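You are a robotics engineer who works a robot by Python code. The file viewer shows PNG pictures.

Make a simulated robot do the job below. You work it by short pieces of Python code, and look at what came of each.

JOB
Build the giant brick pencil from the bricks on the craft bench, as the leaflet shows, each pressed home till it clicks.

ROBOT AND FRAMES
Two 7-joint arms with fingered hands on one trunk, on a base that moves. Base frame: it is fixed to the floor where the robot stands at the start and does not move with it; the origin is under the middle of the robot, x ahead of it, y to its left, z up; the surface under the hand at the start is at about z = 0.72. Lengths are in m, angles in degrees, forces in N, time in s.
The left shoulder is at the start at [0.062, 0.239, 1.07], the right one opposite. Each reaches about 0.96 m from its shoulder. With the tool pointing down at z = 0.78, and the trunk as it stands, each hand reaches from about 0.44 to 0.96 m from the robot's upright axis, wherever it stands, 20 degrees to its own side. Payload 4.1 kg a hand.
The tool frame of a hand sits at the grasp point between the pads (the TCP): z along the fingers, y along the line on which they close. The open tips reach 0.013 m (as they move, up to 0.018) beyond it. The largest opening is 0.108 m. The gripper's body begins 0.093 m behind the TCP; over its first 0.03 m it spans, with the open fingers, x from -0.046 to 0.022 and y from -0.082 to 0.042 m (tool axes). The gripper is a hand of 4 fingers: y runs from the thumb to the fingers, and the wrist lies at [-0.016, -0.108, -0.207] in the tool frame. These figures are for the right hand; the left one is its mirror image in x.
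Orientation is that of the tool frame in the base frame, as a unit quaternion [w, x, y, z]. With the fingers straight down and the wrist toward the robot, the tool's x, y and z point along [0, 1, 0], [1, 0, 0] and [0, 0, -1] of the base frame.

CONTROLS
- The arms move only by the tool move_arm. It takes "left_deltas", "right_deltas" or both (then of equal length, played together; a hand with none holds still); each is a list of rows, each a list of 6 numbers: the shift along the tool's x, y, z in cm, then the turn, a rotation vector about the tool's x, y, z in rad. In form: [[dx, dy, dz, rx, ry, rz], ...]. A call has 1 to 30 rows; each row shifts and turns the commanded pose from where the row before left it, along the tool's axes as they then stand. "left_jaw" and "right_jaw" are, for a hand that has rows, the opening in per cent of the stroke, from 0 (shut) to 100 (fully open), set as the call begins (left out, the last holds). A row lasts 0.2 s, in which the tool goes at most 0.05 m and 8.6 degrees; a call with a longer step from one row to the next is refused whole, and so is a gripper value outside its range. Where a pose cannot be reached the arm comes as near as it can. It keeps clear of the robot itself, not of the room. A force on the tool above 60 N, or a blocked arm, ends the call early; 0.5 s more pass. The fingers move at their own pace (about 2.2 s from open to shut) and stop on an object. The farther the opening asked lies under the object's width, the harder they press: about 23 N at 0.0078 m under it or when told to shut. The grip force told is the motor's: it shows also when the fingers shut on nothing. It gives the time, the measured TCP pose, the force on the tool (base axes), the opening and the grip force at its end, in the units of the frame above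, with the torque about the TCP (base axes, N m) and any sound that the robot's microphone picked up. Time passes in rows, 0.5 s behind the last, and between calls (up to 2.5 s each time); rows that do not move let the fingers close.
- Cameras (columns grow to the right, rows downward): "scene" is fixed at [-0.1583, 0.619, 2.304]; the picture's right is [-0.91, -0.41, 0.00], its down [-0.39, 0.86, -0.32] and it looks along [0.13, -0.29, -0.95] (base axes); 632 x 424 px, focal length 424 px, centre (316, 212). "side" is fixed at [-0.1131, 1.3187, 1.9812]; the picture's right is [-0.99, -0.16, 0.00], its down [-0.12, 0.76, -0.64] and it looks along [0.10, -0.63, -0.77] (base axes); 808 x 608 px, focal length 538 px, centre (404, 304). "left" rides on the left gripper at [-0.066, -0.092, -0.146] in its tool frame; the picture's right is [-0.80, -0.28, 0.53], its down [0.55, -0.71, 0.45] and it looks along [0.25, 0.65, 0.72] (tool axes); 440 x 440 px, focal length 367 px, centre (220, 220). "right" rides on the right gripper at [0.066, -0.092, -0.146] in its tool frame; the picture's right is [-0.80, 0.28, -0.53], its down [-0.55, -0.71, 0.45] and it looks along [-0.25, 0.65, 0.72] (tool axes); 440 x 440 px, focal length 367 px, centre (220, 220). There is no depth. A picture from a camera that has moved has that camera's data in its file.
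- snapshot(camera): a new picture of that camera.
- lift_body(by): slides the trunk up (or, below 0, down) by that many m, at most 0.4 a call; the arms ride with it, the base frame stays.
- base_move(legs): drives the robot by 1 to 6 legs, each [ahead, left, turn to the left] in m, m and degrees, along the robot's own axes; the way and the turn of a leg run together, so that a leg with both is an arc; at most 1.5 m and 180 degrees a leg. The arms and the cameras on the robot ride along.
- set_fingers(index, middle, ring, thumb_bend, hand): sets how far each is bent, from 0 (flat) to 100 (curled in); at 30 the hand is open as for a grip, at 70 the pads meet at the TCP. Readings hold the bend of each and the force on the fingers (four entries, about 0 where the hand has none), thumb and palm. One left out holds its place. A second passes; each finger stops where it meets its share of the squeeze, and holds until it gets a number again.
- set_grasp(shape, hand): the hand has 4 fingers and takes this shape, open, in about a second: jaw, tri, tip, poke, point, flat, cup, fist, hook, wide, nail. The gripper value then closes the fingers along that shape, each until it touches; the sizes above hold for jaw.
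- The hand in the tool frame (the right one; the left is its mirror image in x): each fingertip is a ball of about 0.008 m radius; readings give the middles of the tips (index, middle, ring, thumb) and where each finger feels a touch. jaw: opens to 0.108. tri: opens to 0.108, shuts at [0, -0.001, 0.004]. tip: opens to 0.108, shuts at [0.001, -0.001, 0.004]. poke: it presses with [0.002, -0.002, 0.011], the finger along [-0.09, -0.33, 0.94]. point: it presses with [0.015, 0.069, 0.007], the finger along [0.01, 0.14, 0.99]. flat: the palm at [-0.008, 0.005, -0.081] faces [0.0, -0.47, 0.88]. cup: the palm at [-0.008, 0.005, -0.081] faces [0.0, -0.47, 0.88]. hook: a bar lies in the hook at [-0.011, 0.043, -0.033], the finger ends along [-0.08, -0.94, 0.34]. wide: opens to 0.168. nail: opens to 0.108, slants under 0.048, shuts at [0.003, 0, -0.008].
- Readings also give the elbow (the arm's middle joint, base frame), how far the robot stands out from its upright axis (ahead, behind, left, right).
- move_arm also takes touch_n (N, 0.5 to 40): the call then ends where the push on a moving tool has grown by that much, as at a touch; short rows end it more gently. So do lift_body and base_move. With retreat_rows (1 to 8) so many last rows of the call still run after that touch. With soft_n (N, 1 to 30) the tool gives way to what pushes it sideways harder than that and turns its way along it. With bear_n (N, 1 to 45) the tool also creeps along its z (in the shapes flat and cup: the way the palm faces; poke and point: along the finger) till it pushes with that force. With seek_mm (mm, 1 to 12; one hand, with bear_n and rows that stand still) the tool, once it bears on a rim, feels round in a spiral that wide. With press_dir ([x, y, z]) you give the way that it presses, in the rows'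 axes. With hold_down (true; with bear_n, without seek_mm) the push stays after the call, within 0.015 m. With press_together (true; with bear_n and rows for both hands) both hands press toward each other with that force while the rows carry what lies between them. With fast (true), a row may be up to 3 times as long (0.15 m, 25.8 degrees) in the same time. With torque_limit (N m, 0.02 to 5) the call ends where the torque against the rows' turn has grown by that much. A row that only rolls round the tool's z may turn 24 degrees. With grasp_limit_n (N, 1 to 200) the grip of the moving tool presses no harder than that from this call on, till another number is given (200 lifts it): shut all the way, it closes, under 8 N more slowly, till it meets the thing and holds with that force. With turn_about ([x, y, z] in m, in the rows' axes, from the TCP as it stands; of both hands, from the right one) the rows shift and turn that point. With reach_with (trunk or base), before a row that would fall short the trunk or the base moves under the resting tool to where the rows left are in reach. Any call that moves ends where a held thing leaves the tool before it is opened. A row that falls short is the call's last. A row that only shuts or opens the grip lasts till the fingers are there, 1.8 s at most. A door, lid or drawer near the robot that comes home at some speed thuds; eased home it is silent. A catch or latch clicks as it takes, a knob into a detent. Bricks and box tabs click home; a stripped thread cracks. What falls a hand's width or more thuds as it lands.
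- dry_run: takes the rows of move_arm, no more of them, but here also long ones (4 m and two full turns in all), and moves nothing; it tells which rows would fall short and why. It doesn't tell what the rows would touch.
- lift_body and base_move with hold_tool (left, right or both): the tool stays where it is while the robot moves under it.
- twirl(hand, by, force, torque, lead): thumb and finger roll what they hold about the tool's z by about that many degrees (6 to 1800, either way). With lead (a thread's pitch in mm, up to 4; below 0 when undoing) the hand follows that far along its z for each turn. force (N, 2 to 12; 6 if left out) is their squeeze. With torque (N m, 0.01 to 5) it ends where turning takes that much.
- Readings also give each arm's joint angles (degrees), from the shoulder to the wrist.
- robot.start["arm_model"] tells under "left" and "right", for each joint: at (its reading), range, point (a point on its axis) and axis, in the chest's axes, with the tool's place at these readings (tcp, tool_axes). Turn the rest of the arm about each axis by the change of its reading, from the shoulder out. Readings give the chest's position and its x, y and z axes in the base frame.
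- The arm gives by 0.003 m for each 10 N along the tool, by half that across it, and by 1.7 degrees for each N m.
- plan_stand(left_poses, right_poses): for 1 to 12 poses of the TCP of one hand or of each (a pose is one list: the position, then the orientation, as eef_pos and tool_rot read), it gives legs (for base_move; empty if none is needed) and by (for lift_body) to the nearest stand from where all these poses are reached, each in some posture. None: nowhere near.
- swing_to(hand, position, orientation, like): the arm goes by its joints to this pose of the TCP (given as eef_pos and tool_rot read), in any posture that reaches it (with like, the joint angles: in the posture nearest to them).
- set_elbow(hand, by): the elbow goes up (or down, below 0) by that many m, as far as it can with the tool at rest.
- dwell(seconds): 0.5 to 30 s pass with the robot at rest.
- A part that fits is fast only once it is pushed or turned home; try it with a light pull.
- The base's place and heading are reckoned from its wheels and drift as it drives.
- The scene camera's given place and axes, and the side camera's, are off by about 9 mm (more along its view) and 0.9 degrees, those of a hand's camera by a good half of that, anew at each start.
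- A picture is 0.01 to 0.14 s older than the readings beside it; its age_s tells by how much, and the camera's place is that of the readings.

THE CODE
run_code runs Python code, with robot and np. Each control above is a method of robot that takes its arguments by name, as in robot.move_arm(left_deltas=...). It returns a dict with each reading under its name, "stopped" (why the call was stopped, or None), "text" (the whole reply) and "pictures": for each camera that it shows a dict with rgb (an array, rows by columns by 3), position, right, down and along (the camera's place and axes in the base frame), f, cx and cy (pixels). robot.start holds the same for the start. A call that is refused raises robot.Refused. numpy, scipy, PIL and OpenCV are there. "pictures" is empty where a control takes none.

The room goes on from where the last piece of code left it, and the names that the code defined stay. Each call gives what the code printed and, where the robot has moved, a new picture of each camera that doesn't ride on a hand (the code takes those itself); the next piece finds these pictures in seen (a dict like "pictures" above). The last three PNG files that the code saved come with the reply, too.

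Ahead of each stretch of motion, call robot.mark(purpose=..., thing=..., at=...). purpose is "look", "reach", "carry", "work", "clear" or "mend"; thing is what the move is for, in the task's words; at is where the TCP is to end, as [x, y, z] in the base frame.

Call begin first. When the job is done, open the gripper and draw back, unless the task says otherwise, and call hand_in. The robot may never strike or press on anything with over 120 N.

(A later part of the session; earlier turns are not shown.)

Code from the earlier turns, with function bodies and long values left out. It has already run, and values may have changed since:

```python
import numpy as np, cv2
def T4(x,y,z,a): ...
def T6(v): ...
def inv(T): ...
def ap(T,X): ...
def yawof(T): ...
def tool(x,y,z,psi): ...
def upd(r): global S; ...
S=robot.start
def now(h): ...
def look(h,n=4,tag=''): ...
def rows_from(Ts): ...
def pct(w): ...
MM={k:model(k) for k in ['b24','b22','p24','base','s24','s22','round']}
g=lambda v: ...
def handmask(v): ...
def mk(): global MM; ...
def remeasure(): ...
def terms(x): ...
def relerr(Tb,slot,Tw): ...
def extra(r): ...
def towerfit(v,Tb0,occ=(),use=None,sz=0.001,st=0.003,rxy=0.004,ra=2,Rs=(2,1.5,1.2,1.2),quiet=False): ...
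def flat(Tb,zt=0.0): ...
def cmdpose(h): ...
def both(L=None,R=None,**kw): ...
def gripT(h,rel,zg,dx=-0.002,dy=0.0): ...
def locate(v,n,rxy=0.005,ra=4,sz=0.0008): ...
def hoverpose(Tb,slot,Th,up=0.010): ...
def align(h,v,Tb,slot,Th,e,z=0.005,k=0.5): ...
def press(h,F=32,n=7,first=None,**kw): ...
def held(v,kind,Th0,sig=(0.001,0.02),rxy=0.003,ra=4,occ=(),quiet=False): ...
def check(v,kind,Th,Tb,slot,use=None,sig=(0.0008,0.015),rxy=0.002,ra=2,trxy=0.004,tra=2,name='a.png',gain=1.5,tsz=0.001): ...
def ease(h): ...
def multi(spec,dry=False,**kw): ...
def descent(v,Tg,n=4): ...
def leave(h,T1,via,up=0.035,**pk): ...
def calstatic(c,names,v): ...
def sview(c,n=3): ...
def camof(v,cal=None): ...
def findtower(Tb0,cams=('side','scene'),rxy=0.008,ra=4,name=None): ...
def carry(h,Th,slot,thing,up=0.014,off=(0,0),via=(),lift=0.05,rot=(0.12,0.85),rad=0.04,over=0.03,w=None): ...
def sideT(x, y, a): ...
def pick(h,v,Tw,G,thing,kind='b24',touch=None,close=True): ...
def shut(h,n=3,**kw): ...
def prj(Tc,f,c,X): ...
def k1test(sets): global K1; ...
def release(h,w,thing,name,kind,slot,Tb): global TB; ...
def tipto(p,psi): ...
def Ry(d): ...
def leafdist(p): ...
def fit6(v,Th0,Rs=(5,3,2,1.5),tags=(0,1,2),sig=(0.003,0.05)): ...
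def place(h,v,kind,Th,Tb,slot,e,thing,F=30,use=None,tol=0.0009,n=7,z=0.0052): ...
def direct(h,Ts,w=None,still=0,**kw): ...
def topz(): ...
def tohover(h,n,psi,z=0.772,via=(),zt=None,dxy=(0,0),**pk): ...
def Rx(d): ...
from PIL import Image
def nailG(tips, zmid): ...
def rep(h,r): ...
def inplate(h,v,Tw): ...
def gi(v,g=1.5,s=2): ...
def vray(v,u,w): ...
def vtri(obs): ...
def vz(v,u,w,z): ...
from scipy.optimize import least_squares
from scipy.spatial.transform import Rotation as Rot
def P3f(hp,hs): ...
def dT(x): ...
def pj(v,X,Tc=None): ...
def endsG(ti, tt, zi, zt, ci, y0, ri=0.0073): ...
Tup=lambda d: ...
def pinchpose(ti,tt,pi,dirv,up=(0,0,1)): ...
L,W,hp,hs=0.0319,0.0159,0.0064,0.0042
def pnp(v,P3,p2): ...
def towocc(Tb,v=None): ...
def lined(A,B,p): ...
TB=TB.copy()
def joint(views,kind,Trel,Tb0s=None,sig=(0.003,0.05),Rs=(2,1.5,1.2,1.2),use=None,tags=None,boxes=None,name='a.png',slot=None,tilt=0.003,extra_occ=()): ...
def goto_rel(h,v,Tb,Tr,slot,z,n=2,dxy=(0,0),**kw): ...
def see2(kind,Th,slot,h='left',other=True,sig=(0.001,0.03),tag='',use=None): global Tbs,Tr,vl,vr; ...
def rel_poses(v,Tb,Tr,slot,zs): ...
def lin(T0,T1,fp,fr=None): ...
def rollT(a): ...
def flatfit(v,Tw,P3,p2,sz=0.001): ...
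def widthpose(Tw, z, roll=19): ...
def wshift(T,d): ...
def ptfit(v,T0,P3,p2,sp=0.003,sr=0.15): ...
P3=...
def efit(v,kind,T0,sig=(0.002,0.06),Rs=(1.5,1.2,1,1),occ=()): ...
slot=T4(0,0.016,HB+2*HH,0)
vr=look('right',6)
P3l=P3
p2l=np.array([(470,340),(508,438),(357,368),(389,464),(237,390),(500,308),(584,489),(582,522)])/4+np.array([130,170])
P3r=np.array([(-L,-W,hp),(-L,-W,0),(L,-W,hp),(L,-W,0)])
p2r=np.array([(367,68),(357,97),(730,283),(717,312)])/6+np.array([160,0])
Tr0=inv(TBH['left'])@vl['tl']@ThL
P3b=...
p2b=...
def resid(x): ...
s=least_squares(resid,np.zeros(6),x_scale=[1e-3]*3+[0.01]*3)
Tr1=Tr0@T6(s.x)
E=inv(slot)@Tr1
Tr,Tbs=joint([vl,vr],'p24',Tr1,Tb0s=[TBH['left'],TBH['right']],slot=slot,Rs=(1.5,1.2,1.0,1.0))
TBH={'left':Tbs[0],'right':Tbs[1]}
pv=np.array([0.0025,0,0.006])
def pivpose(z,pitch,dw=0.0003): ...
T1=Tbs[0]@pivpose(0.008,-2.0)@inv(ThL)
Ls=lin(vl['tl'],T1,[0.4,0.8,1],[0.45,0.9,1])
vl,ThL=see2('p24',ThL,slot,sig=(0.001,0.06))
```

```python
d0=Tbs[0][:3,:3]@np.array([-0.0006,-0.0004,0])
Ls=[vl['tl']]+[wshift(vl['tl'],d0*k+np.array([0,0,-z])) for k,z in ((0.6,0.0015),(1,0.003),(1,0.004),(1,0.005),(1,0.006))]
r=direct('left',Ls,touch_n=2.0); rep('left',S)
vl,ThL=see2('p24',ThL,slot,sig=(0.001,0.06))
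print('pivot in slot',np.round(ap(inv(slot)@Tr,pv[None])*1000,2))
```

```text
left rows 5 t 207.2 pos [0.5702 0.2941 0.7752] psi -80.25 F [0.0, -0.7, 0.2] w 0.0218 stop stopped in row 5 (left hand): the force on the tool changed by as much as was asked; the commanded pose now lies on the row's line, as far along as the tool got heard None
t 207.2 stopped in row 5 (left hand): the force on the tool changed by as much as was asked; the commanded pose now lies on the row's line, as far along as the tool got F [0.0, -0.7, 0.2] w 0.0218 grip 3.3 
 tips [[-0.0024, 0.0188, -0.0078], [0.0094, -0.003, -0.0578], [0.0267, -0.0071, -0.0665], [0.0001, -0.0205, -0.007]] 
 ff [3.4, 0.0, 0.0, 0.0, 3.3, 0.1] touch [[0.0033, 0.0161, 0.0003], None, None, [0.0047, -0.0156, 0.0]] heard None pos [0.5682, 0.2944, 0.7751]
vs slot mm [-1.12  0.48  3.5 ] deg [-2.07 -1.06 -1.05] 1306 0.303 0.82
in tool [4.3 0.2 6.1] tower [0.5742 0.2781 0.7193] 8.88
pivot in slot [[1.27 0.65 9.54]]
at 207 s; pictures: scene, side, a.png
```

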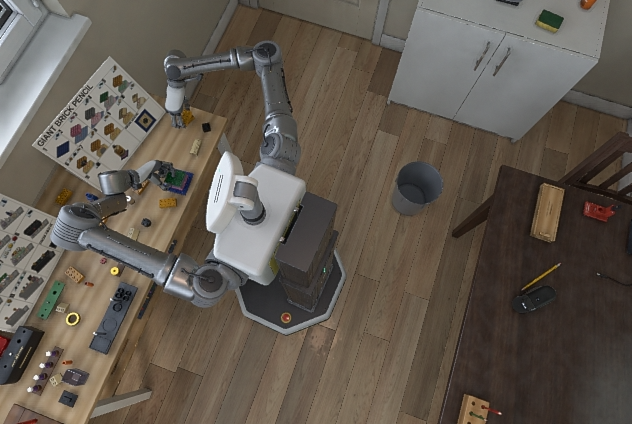

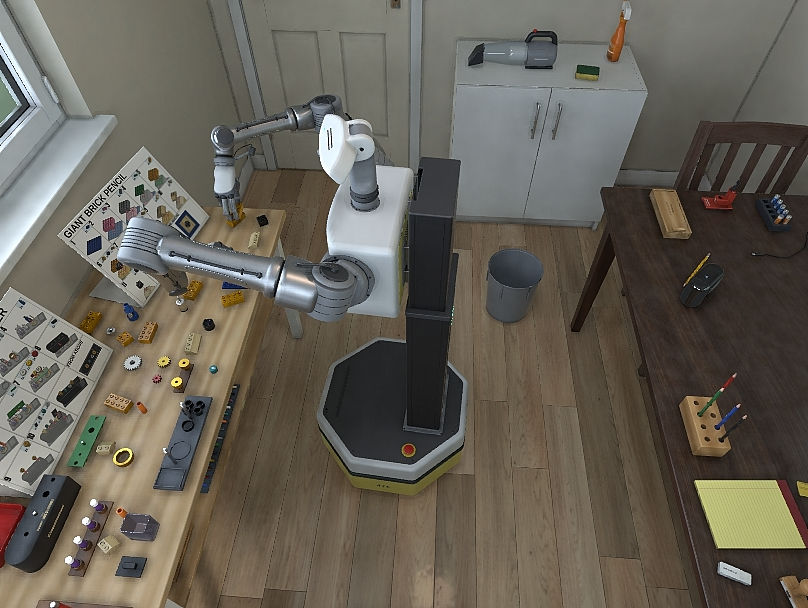

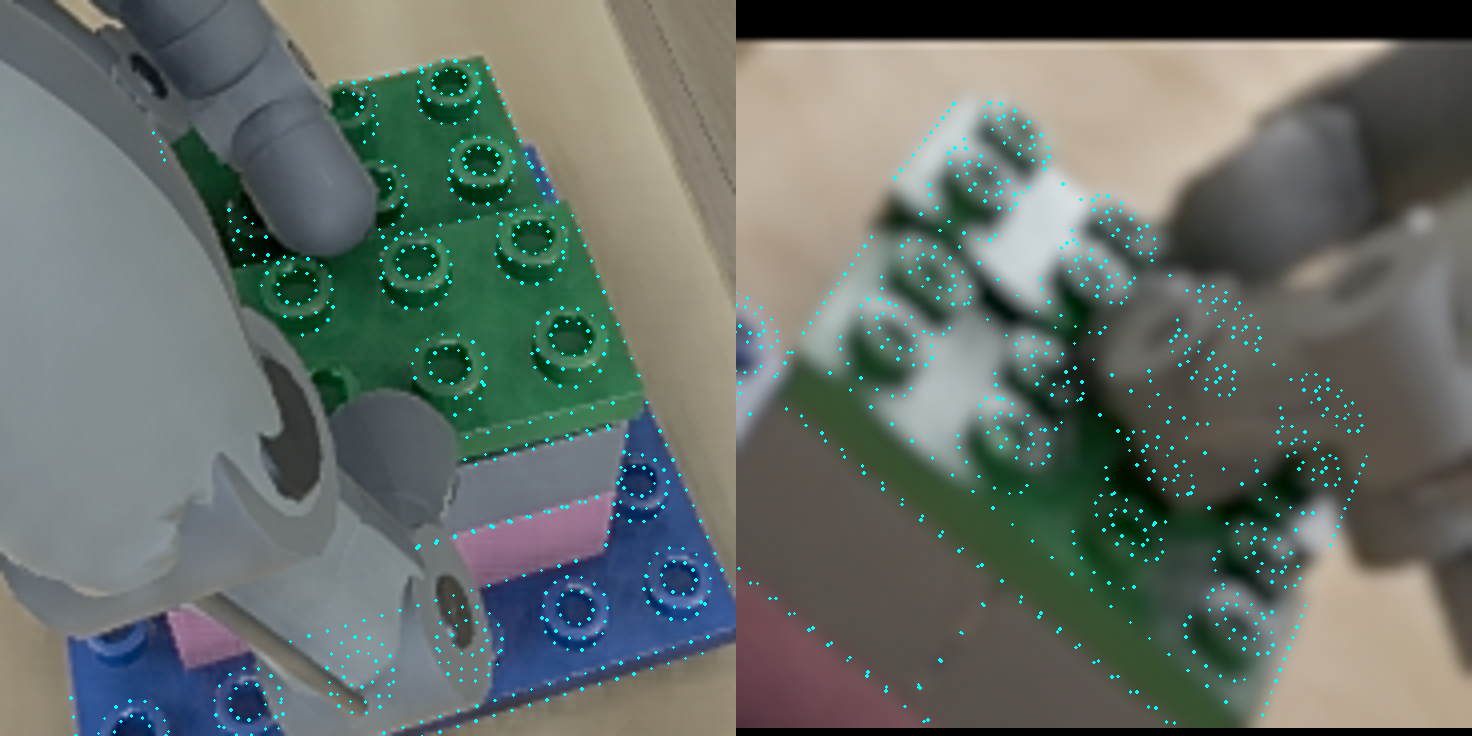

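```python
robot.mark(purpose='work',thing='green 2x4 plate',at=[float(x) for x in (Tbs[0]@slot@T4(0,0,0.008,0))[:3,3]])
r=robot.move_arm(left_deltas=[[0]*6]*2,left_jaw=pct(0.037),grasp_limit_n=200); upd(r); rep('left',r)
vl=look('left',6); vr=look('right',6)
Tr,Tbs=joint([vl,vr],'p24',Tr,Tb0s=[towerfit(vl,TBH['left'],rxy=0.004,occ=[(MM['p24'],TBH['left']@Tr)])[0],TBH['right']],slot=slot,sig=(0.001,0.03),Rs=(2,1.5,1.2,1,1))
TBH={'left':Tbs[0],'right':Tbs[1]}
```

```text
t 208.9 None F [0.1, 0.2, 1.8] w 0.038 grip 0.0 
 tips [[-0.001, 0.0269, -0.008], [0.0093, -0.0041, -0.0514], [0.0277, -0.0087, -0.0605], [0.0016, -0.0258, -0.0095]] 
 ff [1.2, 0.1, 0.0, 0.0, 0.1, 0.0] touch [[0.0026, 0.0269, -0.0016], None, None, None] heard None pos [0.5682, 0.2945, 0.7754]
tower top [0.5767 0.2755 0.7705] dz mm -0.05 yaw 9.05 tilt [-0.04 -0.28] 308 0.277 0.79
vs slot mm [-1.08  0.82  4.02] deg [-1.52 -1.14 -0.8 ] 1131 0.317 0.79
at 209 s; pictures: scene, side, a.png
```

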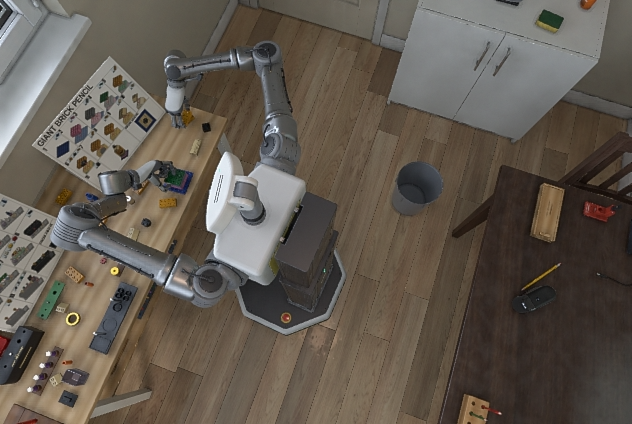

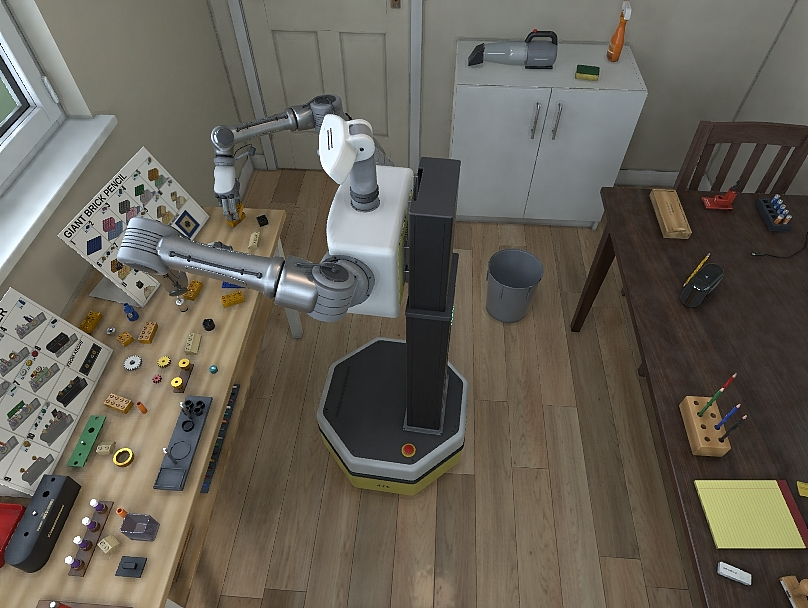

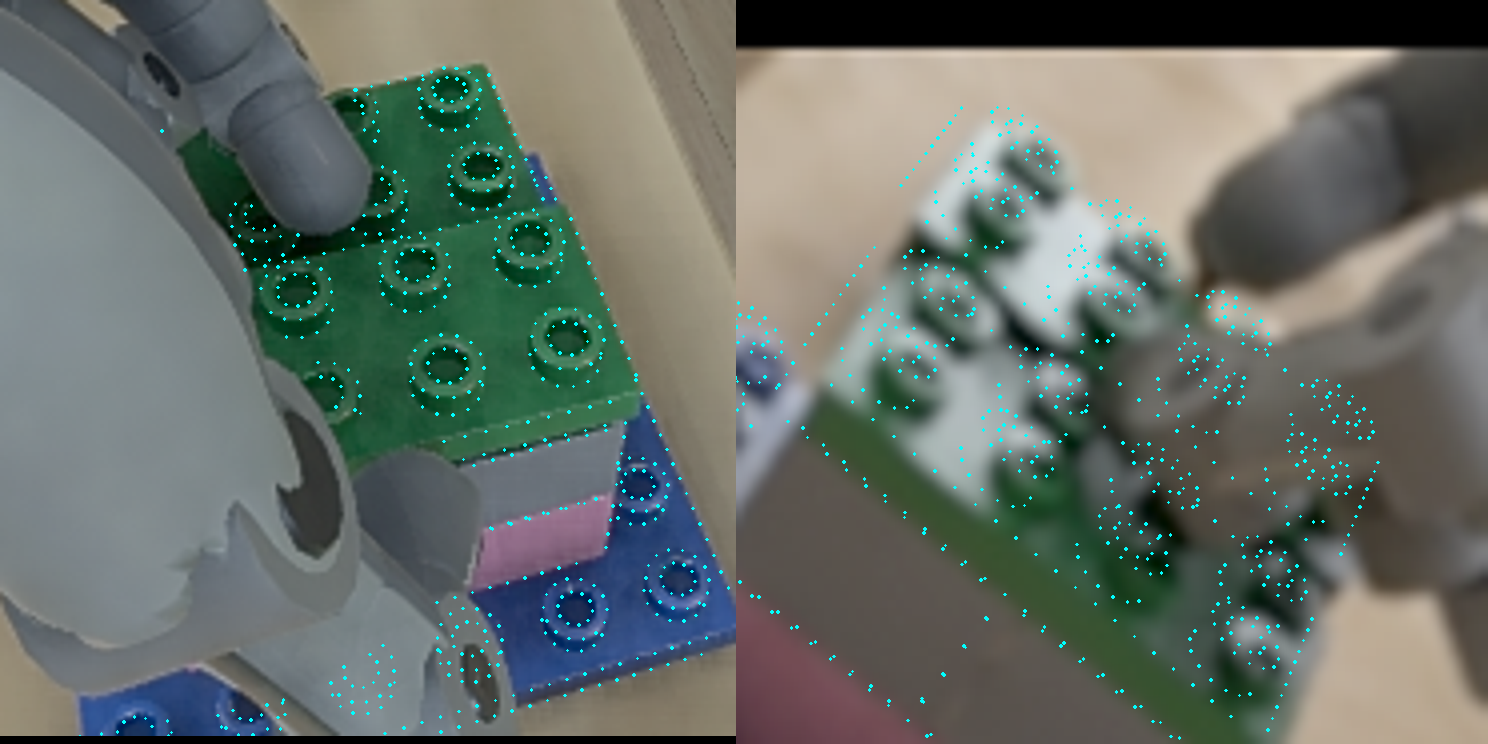

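```python
Tb=towerfit(vl,TBH['left'],rxy=0.003,occ=[(MM['p24'],TBH['left']@Tr)])[0]
cen=(Tb@slot)[:3,3]
T0=now('left')
Tp=tool(cen[0]+0.0012-0.001,cen[1]+0.0005,cen[2]+0.004+0.0106+0.008,-81)@rollT(-4)
Ts=lin(T0,Tp,[0.7,1.0,1,1],[0.25,0.5,0.75,1]); Ts[1]=wshift(T0,(0,0,0.009)); Ts[1][:3,:3]=lin(T0,Tp,[0],[0.15])[1][:3,:3]
Ts=[T0,Ts[1]]+lin(T0,Tp,[1,1,1],[0.43,0.72,1])[1:]
print([np.round(T[:3,3],4).tolist() for T in Ts],np.degrees(np.linalg.norm(np.array(rows_from(Ts))[:,3:],axis=1)))
r=direct('left',Ts[:3])
r=direct('left',Ts[2:],w=0.0,still=2); rep('left',S)
vl=look('left',6); vr=look('right',6)
Tbl=towerfit(vl,Tb,rxy=0.003,occ=[(MM['p24'],Tb@Tr)])[0]
def flatT(T,z): return T4(T[0,3],T[1,3],z,yawof(T))
Tbr=T4(Tbl[0,3]+0.001,Tbl[1,3]+0.0013,0.7202,yawof(Tbl)-0.1)
Tr,Tbs=joint([vl,vr],'p24',Tr,Tb0s=[Tbl,Tbr],slot=slot,sig=(0.001,0.03),Rs=(2,1.5,1.2,1,1))
TBH={'left':Tbs[0],'right':Tbs[1]}
print(np.round(ap(inv(Tbs[0]@slot)@vl['tl'],np.array(S['left_fingertips'])[[0,3]])*1000,1))
```

```text
tower top [0.5767 0.2754 0.7704] dz mm 0.1 yaw 9.04 tilt [-0.02 -0.4 ] 318 0.28 0.8
[[0.5702, 0.2942, 0.7755], [0.5702, 0.2942, 0.7845], [0.5744, 0.2917, 0.7867], [0.5744, 0.2917, 0.7867], [0.5744, 0.2917, 0.7867]] [4.30163679 8.02972202 8.3164978  8.02972202]
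left rows 2 t 209.8 pos [0.5745 0.2902 0.7872] psi -80.52 F [0.6, 0.2, -0.2] w 0.0374 stop None heard None
left rows 4 t 211.2 pos [0.5752 0.2919 0.786 ] psi -80.99 F [-0.3, 1.1, -0.9] w 0.0073 stop None heard None
t 211.2 None F [-0.3, 1.1, -0.9] w 0.0073 grip 0.0 
 tips [[-0.0038, 0.0098, -0.0071], [0.0093, -0.0041, -0.0514], [0.0277, -0.0087, -0.0605], [-0.0005, -0.0123, -0.009]] 
 ff [0.1, 0.0, 0.1, 0.0, 0.1, 0.0] touch None heard None pos [0.5735, 0.291, 0.7861]
tower top [0.5784 0.2751 0.7692] dz mm -1.23 yaw 8.99 tilt [ 0.16 -0.31] 662 0.285 0.84
vs slot mm [-1.17  0.96  4.47] deg [-1.93 -0.99 -1.3 ] 1709 0.303 0.82
[[-3.9 -8.3 30.8]
 [-0.5 13.8 32.4]]
at 211 s; pictures: scene, side, a.png
```

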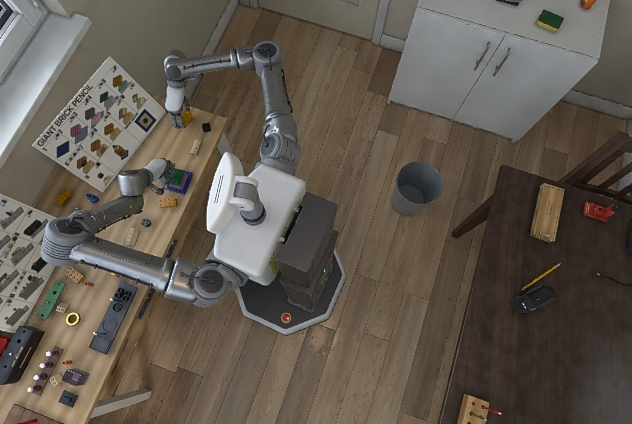

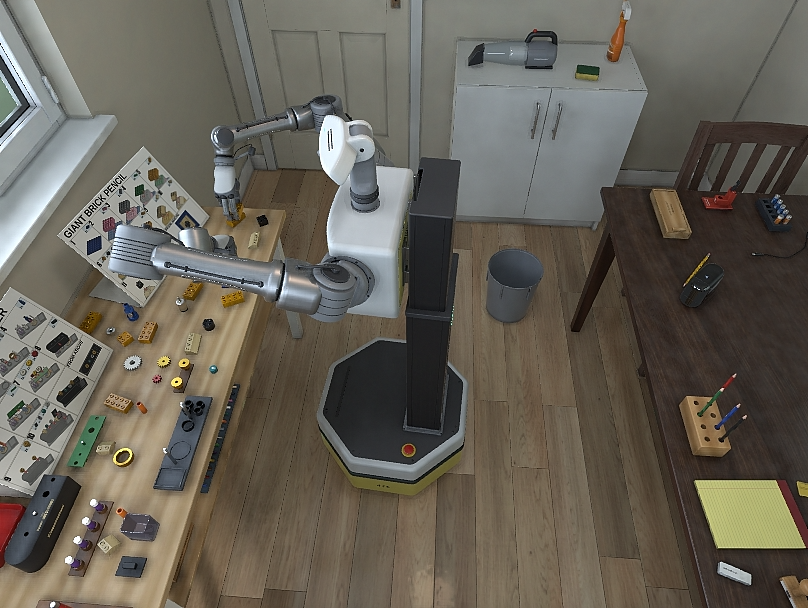

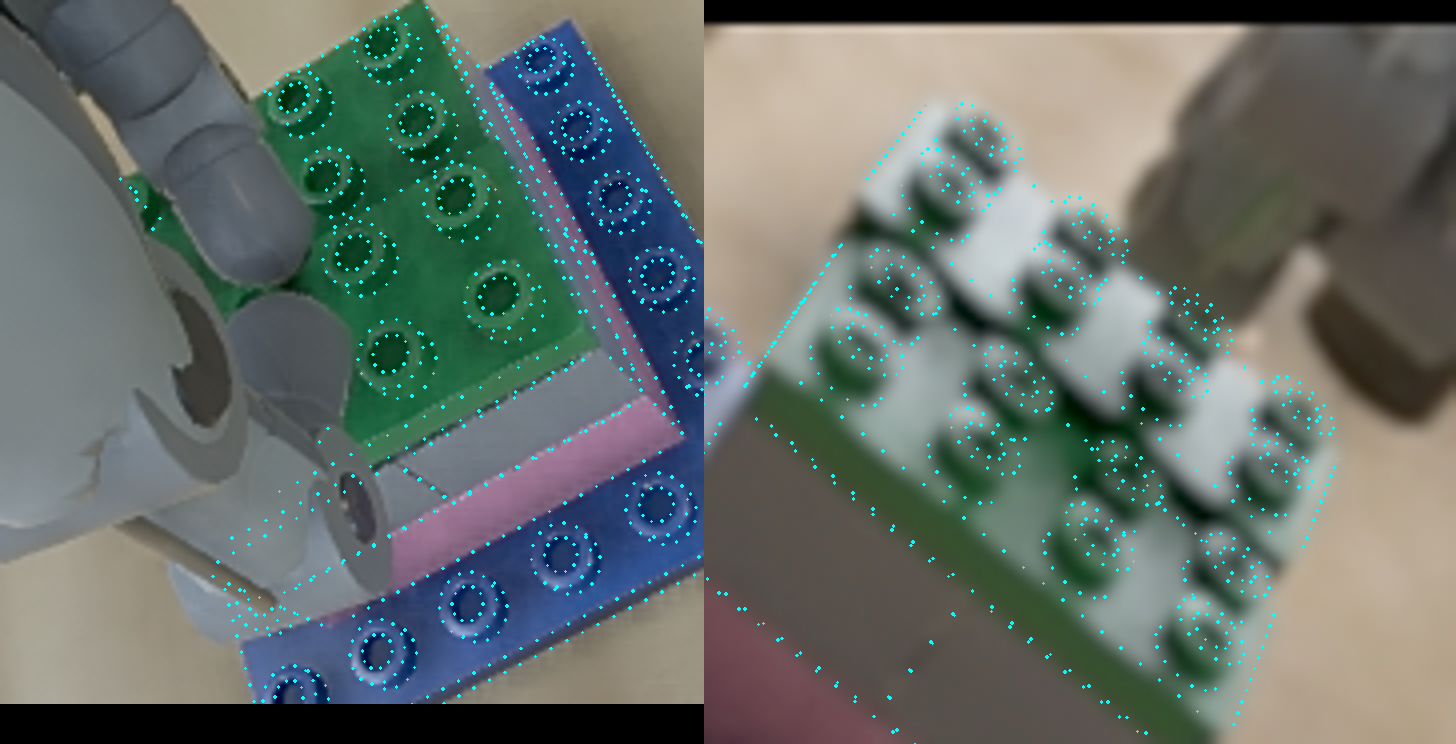

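```python
Rb=Tbs[0][:3,:3]
d0=Rb@np.array([0.0015,-0.0017,0])
Ls=[vl['tl']]+[wshift(vl['tl'],d0+np.array([0,0,-z])) for z in (0.004,0.007,0.009,0.0105,0.012,0.0135)]
r=direct('left',Ls,touch_n=1.5); rep('left',S)
vl=look('left',6); vr=look('right',6)
def both2(Tr,kind='p24',sig=(0.001,0.03)):
    global TBH
    Tbl=towerfit(vl,TBH['left'],rxy=0.003,occ=[(MM[kind],TBH['left']@Tr)],quiet=True)[0]
    Tbr=T4(Tbl[0,3]+0.001,Tbl[1,3]+0.0013,0.7202,yawof(Tbl)-0.1)
    Tbr2=TBH['right']
    Tbr=Tbr2 if np.linalg.norm(Tbr[:2,3]-Tbr2[:2,3])<0.002 else Tbr
    Tr,Tbs=joint([vl,vr],kind,Tr,Tb0s=[Tbl,Tbr],slot=slot,sig=sig,Rs=(2,1.5,1.2,1,1))
    TBH={'left':Tbs[0],'right':Tbs[1]}; print('tower',np.round(Tbs[0][:3,3],4),round(yawof(Tbs[0]),2))
    return Tr,Tbs
Tr,Tbs=both2(Tr)
print(np.round(ap(inv(Tbs[0]@slot)@vl['tl'],np.array(S['left_fingertips'])[[0,3]])*1000,1))
```

```text
left rows 6 t 212.5 pos [0.5756 0.2893 0.7794] psi -81.0 F [-0.9, -0.9, 0.1] w 0.0 stop stopped in row 4 (left hand): the force on the tool changed by as much as was asked; the commanded pose now lies on the row's line, as far along as the tool got heard None
t 212.5 stopped in row 4 (left hand): the force on the tool changed by as much as was asked; the commanded pose now lies on the row's line, as far along as the tool got F [-0.9, -0.9, 0.1] w 0.0 grip 23.0 
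 tips [[-0.0037, 0.0035, -0.0084], [0.0092, -0.0038, -0.0582], [0.0268, -0.0074, -0.0672], [-0.0034, -0.0061, -0.0099]] 
 ff [0.0, 0.1, 0.0, 0.1, 0.0, 0.0] touch None heard None pos [0.5743, 0.2887, 0.7798]
vs slot mm [-1.69  0.39  4.03] deg [-1.6  -1.33 -0.98] 1700 0.305 0.82
tower [0.5777 0.2745 0.7191] 8.96
[[-3.  -4.2 24.1]
 [-2.6  5.4 25.6]]
at 213 s; pictures: scene, side, a.png
```

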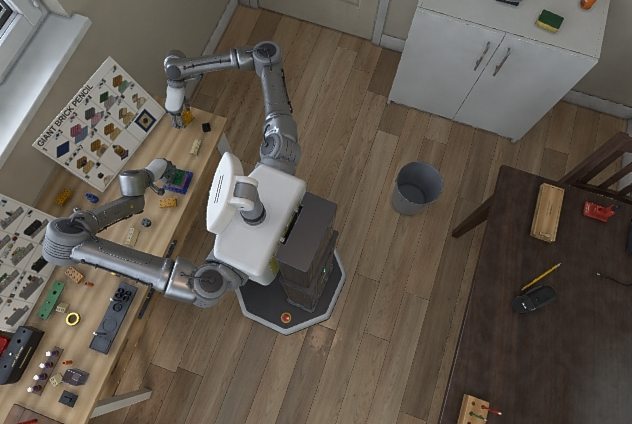

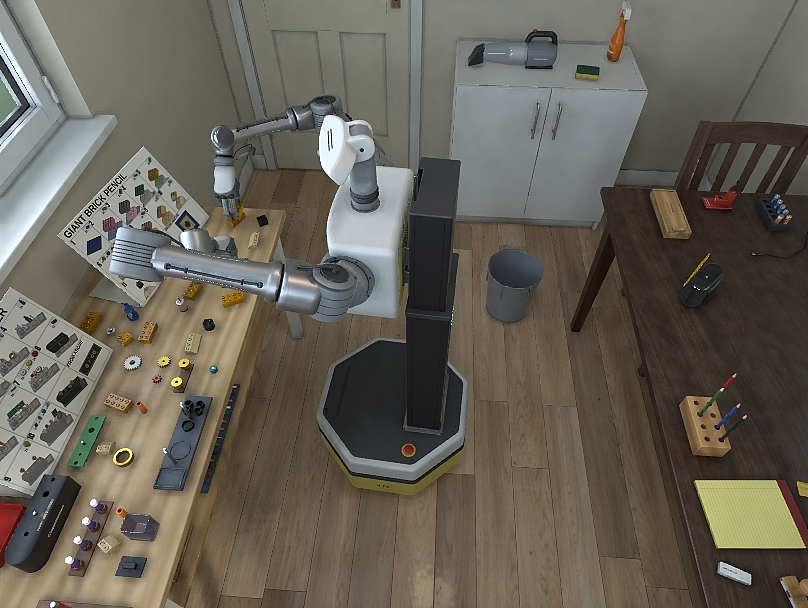

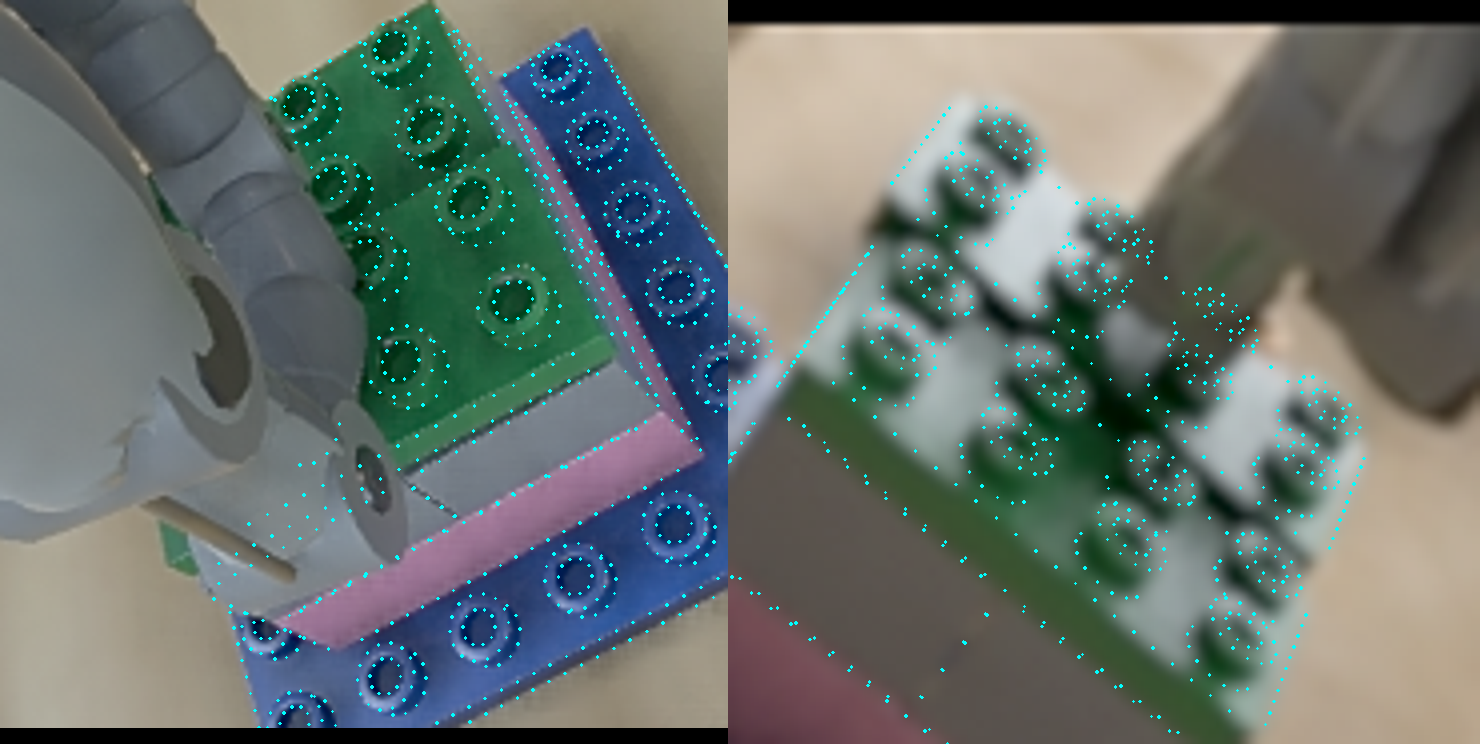

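```python
Rb=Tbs[0][:3,:3]
T0=vl['tl']
Ls=[T0,wshift(T0,Rb@np.array([0.0015,-0.0002,-0.001])),wshift(T0,Rb@np.array([0.0015,-0.0002,-0.004])),wshift(T0,Rb@np.array([0.0015,-0.0002,-0.0045])),wshift(T0,Rb@np.array([0.0026,-0.0005,-0.0045])),wshift(T0,Rb@np.array([0.0037,-0.0007,-0.0045]))]
r=direct('left',Ls,still=1,bear_n=2.5); rep('left',S)
vl=look('left',6); vr=look('right',6)
Tr,Tbs=both2(Tr@T4(0.0008,0,-0.0004,0))
print(np.round(ap(inv(Tbs[0]@slot)@vl['tl'],np.array(S['left_fingertips'])[[0,3]])*1000,1))
```

```text
left rows 6 t 214.2 pos [0.5779 0.2898 0.7776] psi -81.11 F [-1.0, 0.3, 2.6] w 0.0 stop None heard None
t 214.2 None F [-1.0, 0.3, 2.6] w 0.0 grip 22.9 
 tips [[-0.0037, 0.0035, -0.0084], [0.0088, -0.0016, -0.0633], [0.0272, -0.0034, -0.0704], [-0.0034, -0.0061, -0.0099]] 
 ff [0.0, 0.0, 0.0, 0.0, 0.0, 0.0] touch None heard None pos [0.5773, 0.2893, 0.777]
vs slot mm [-0.62  0.21  3.49] deg [-1.3  -1.1  -0.96] 1778 0.293 0.83
tower [0.5774 0.2743 0.7184] 8.75
[[-0.4 -3.9 23. ]
 [-0.1  5.7 24.4]]
at 214 s; pictures: scene, side, a.png
```

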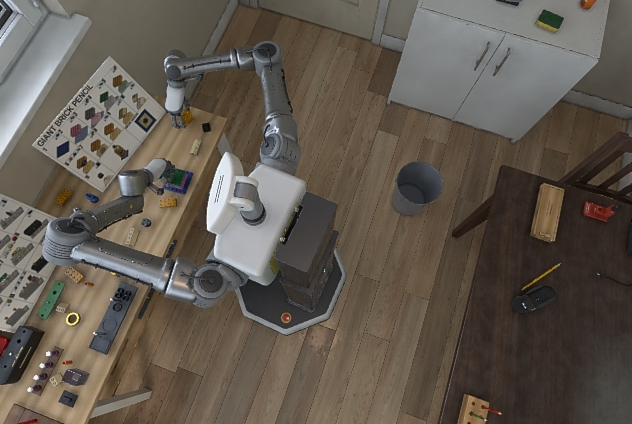

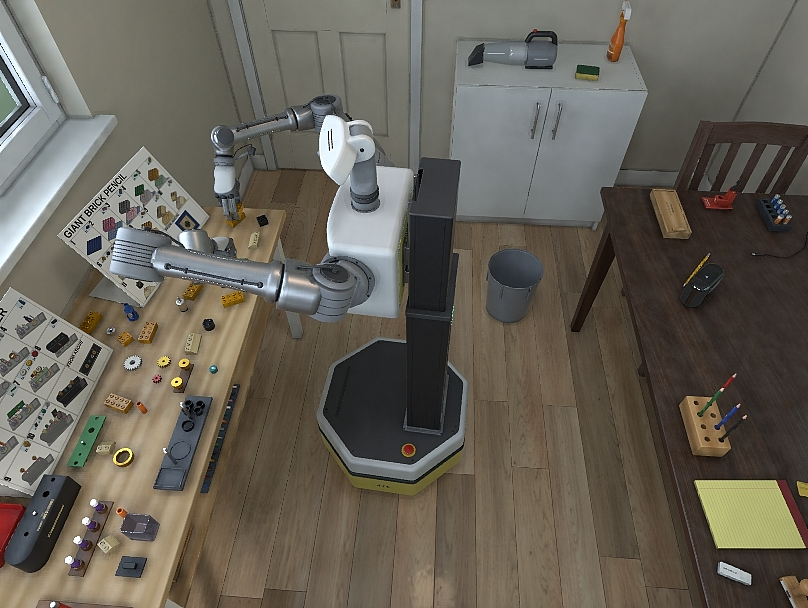

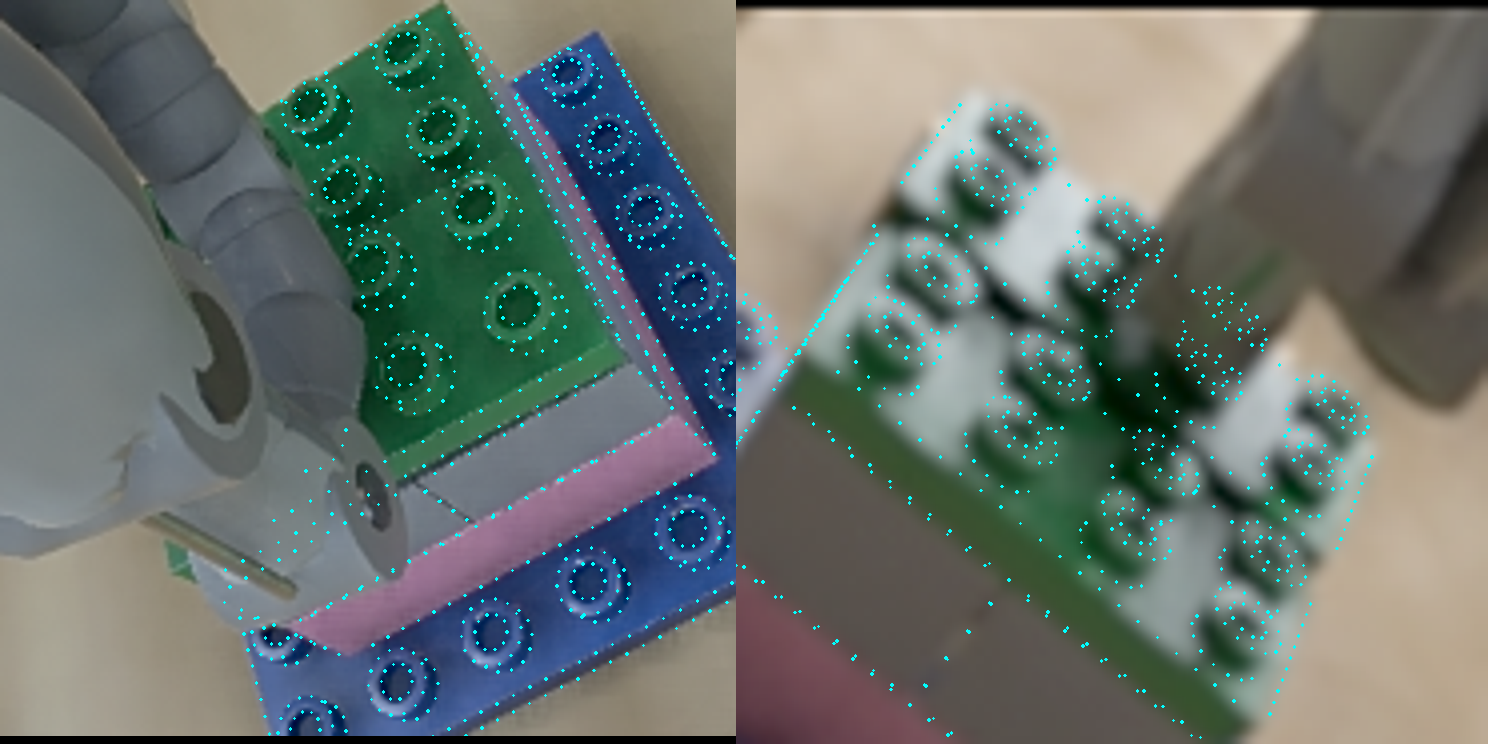

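```python
r=robot.move_arm(left_deltas=[[0]*6]*7,bear_n=38); upd(r); rep('left',r)
vl=look('left',6); vr=look('right',6)
Tr,Tbs=both2(slot@T4(0,0,0.0 if 'click' in str(r.get('heard')) else 0.0012,0))
```

```text
t 216.1 None F [-2.0, -0.5, 36.7] w 0.0033 grip 0.0 
 tips [[-0.004, 0.002, -0.0096], [0.0091, -0.0045, -0.0605], [0.0269, -0.0057, -0.068], [-0.0028, -0.0085, -0.0115]] 
 ff [0.0, 0.0, 0.1, 0.0, 0.0, 0.0] touch None heard None pos [0.5781, 0.2874, 0.7755]
vs slot mm [-0.42 -0.6   1.3 ] deg [-0.2   0.2  -0.66] 1775 0.303 0.82
tower [0.5768 0.2756 0.7194] 8.93
at 216 s; pictures: scene, side, a.png
```

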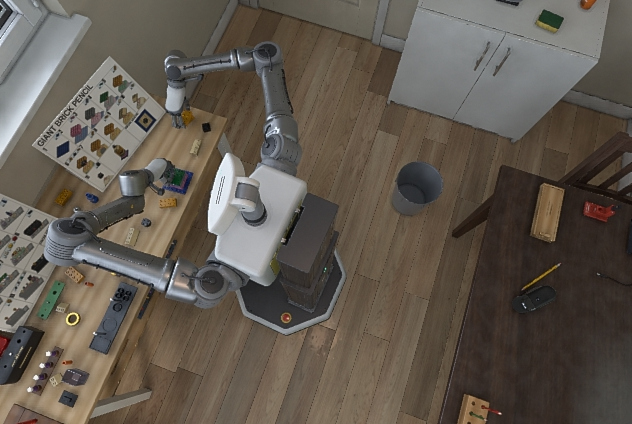

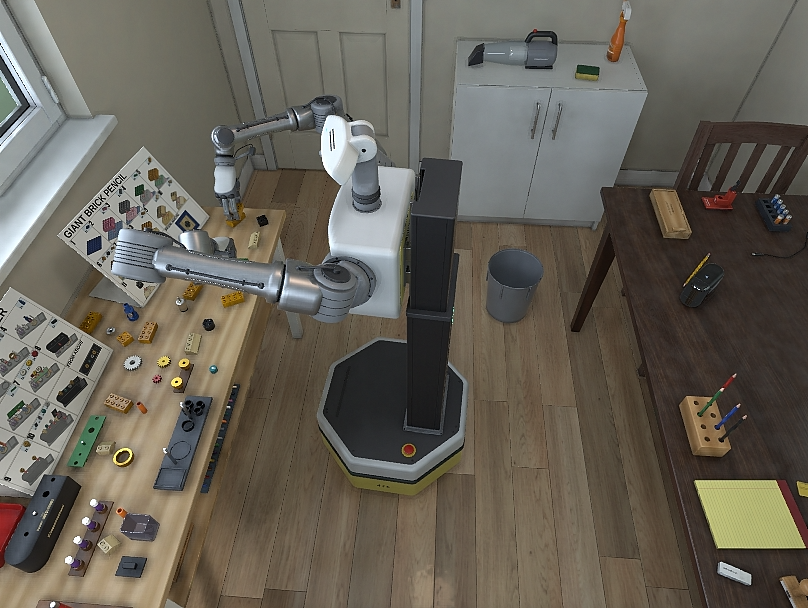

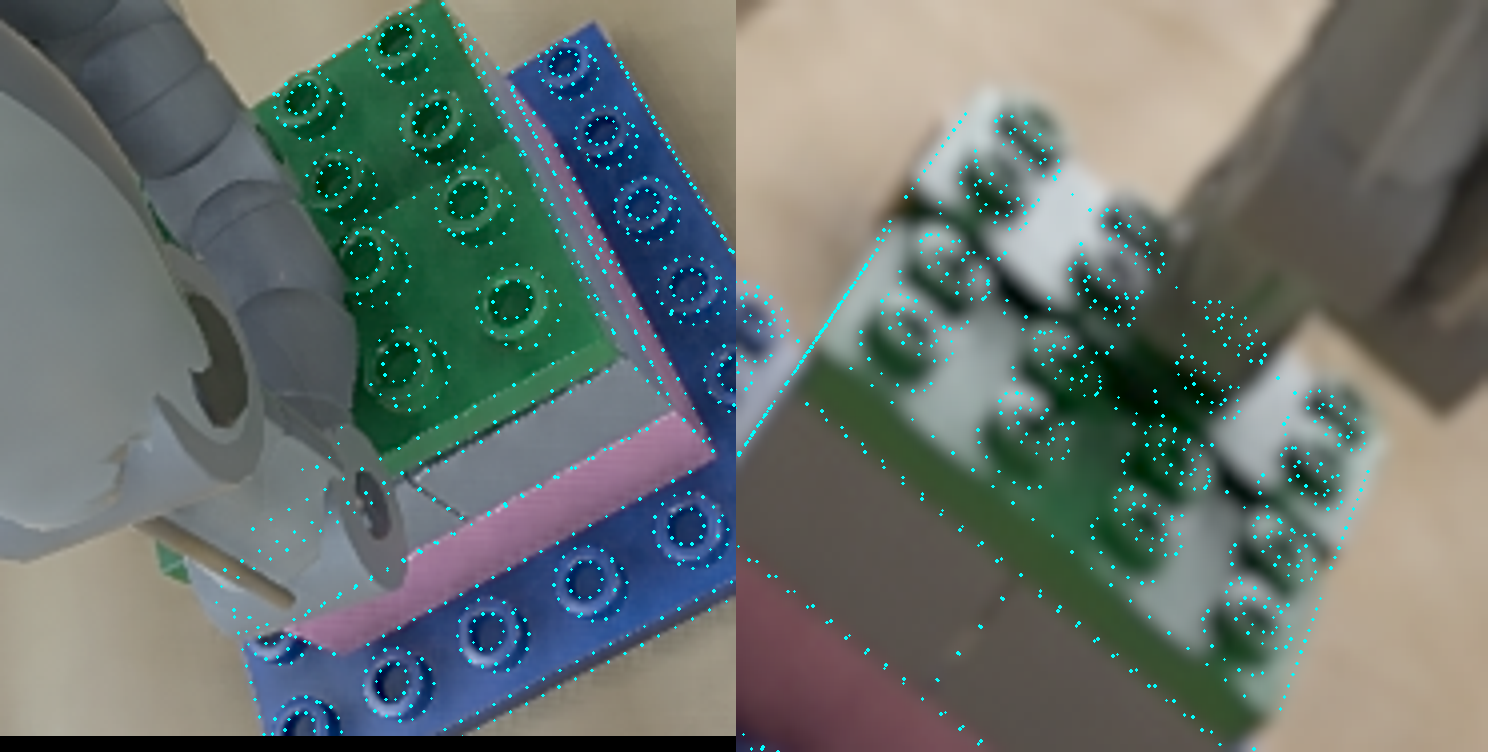

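```python
T0=cmdpose('left'); T1=now('left')
r=direct('left',[T0,wshift(T1,(0,0,0.0005))]); rep('left',S)
vl=look('left',8); vr=look('right',8)
Tr,Tbs=both2(slot@T6(np.array([-0.0006,0.0002,0.0035,-0.02,-0.02,-0.015])))
Image.fromarray(np.clip(np.array(vl['rgb']).astype(float)*2.2,0,255).astype(np.uint8)[200:370,170:340]).resize((1360,1360),Image.BICUBIC).save('l.png')
```

```text
left rows 1 t 216.8 pos [0.5766 0.2898 0.7789] psi -80.97 F [-0.7, 0.3, 0.4] w 0.0001 stop None heard None
t 216.8 None F [-0.7, 0.3, 0.4] w 0.0001 grip 18.7 
 tips [[-0.0032, 0.0053, -0.0077], [0.0095, -0.004, -0.0511], [0.0269, -0.0067, -0.0592], [-0.002, -0.0083, -0.0081]] 
 ff [0.0, 0.0, 0.0, 0.1, 0.0, 0.0] touch None heard None pos [0.5758, 0.2896, 0.7785]
vs slot mm [-0.01  0.34  4.09] deg [-0.62 -1.14 -0.08] 1729 0.296 0.82
tower [0.5764 0.2745 0.7186] 8.97
at 217 s; pictures: scene, side, a.png, l.png
```

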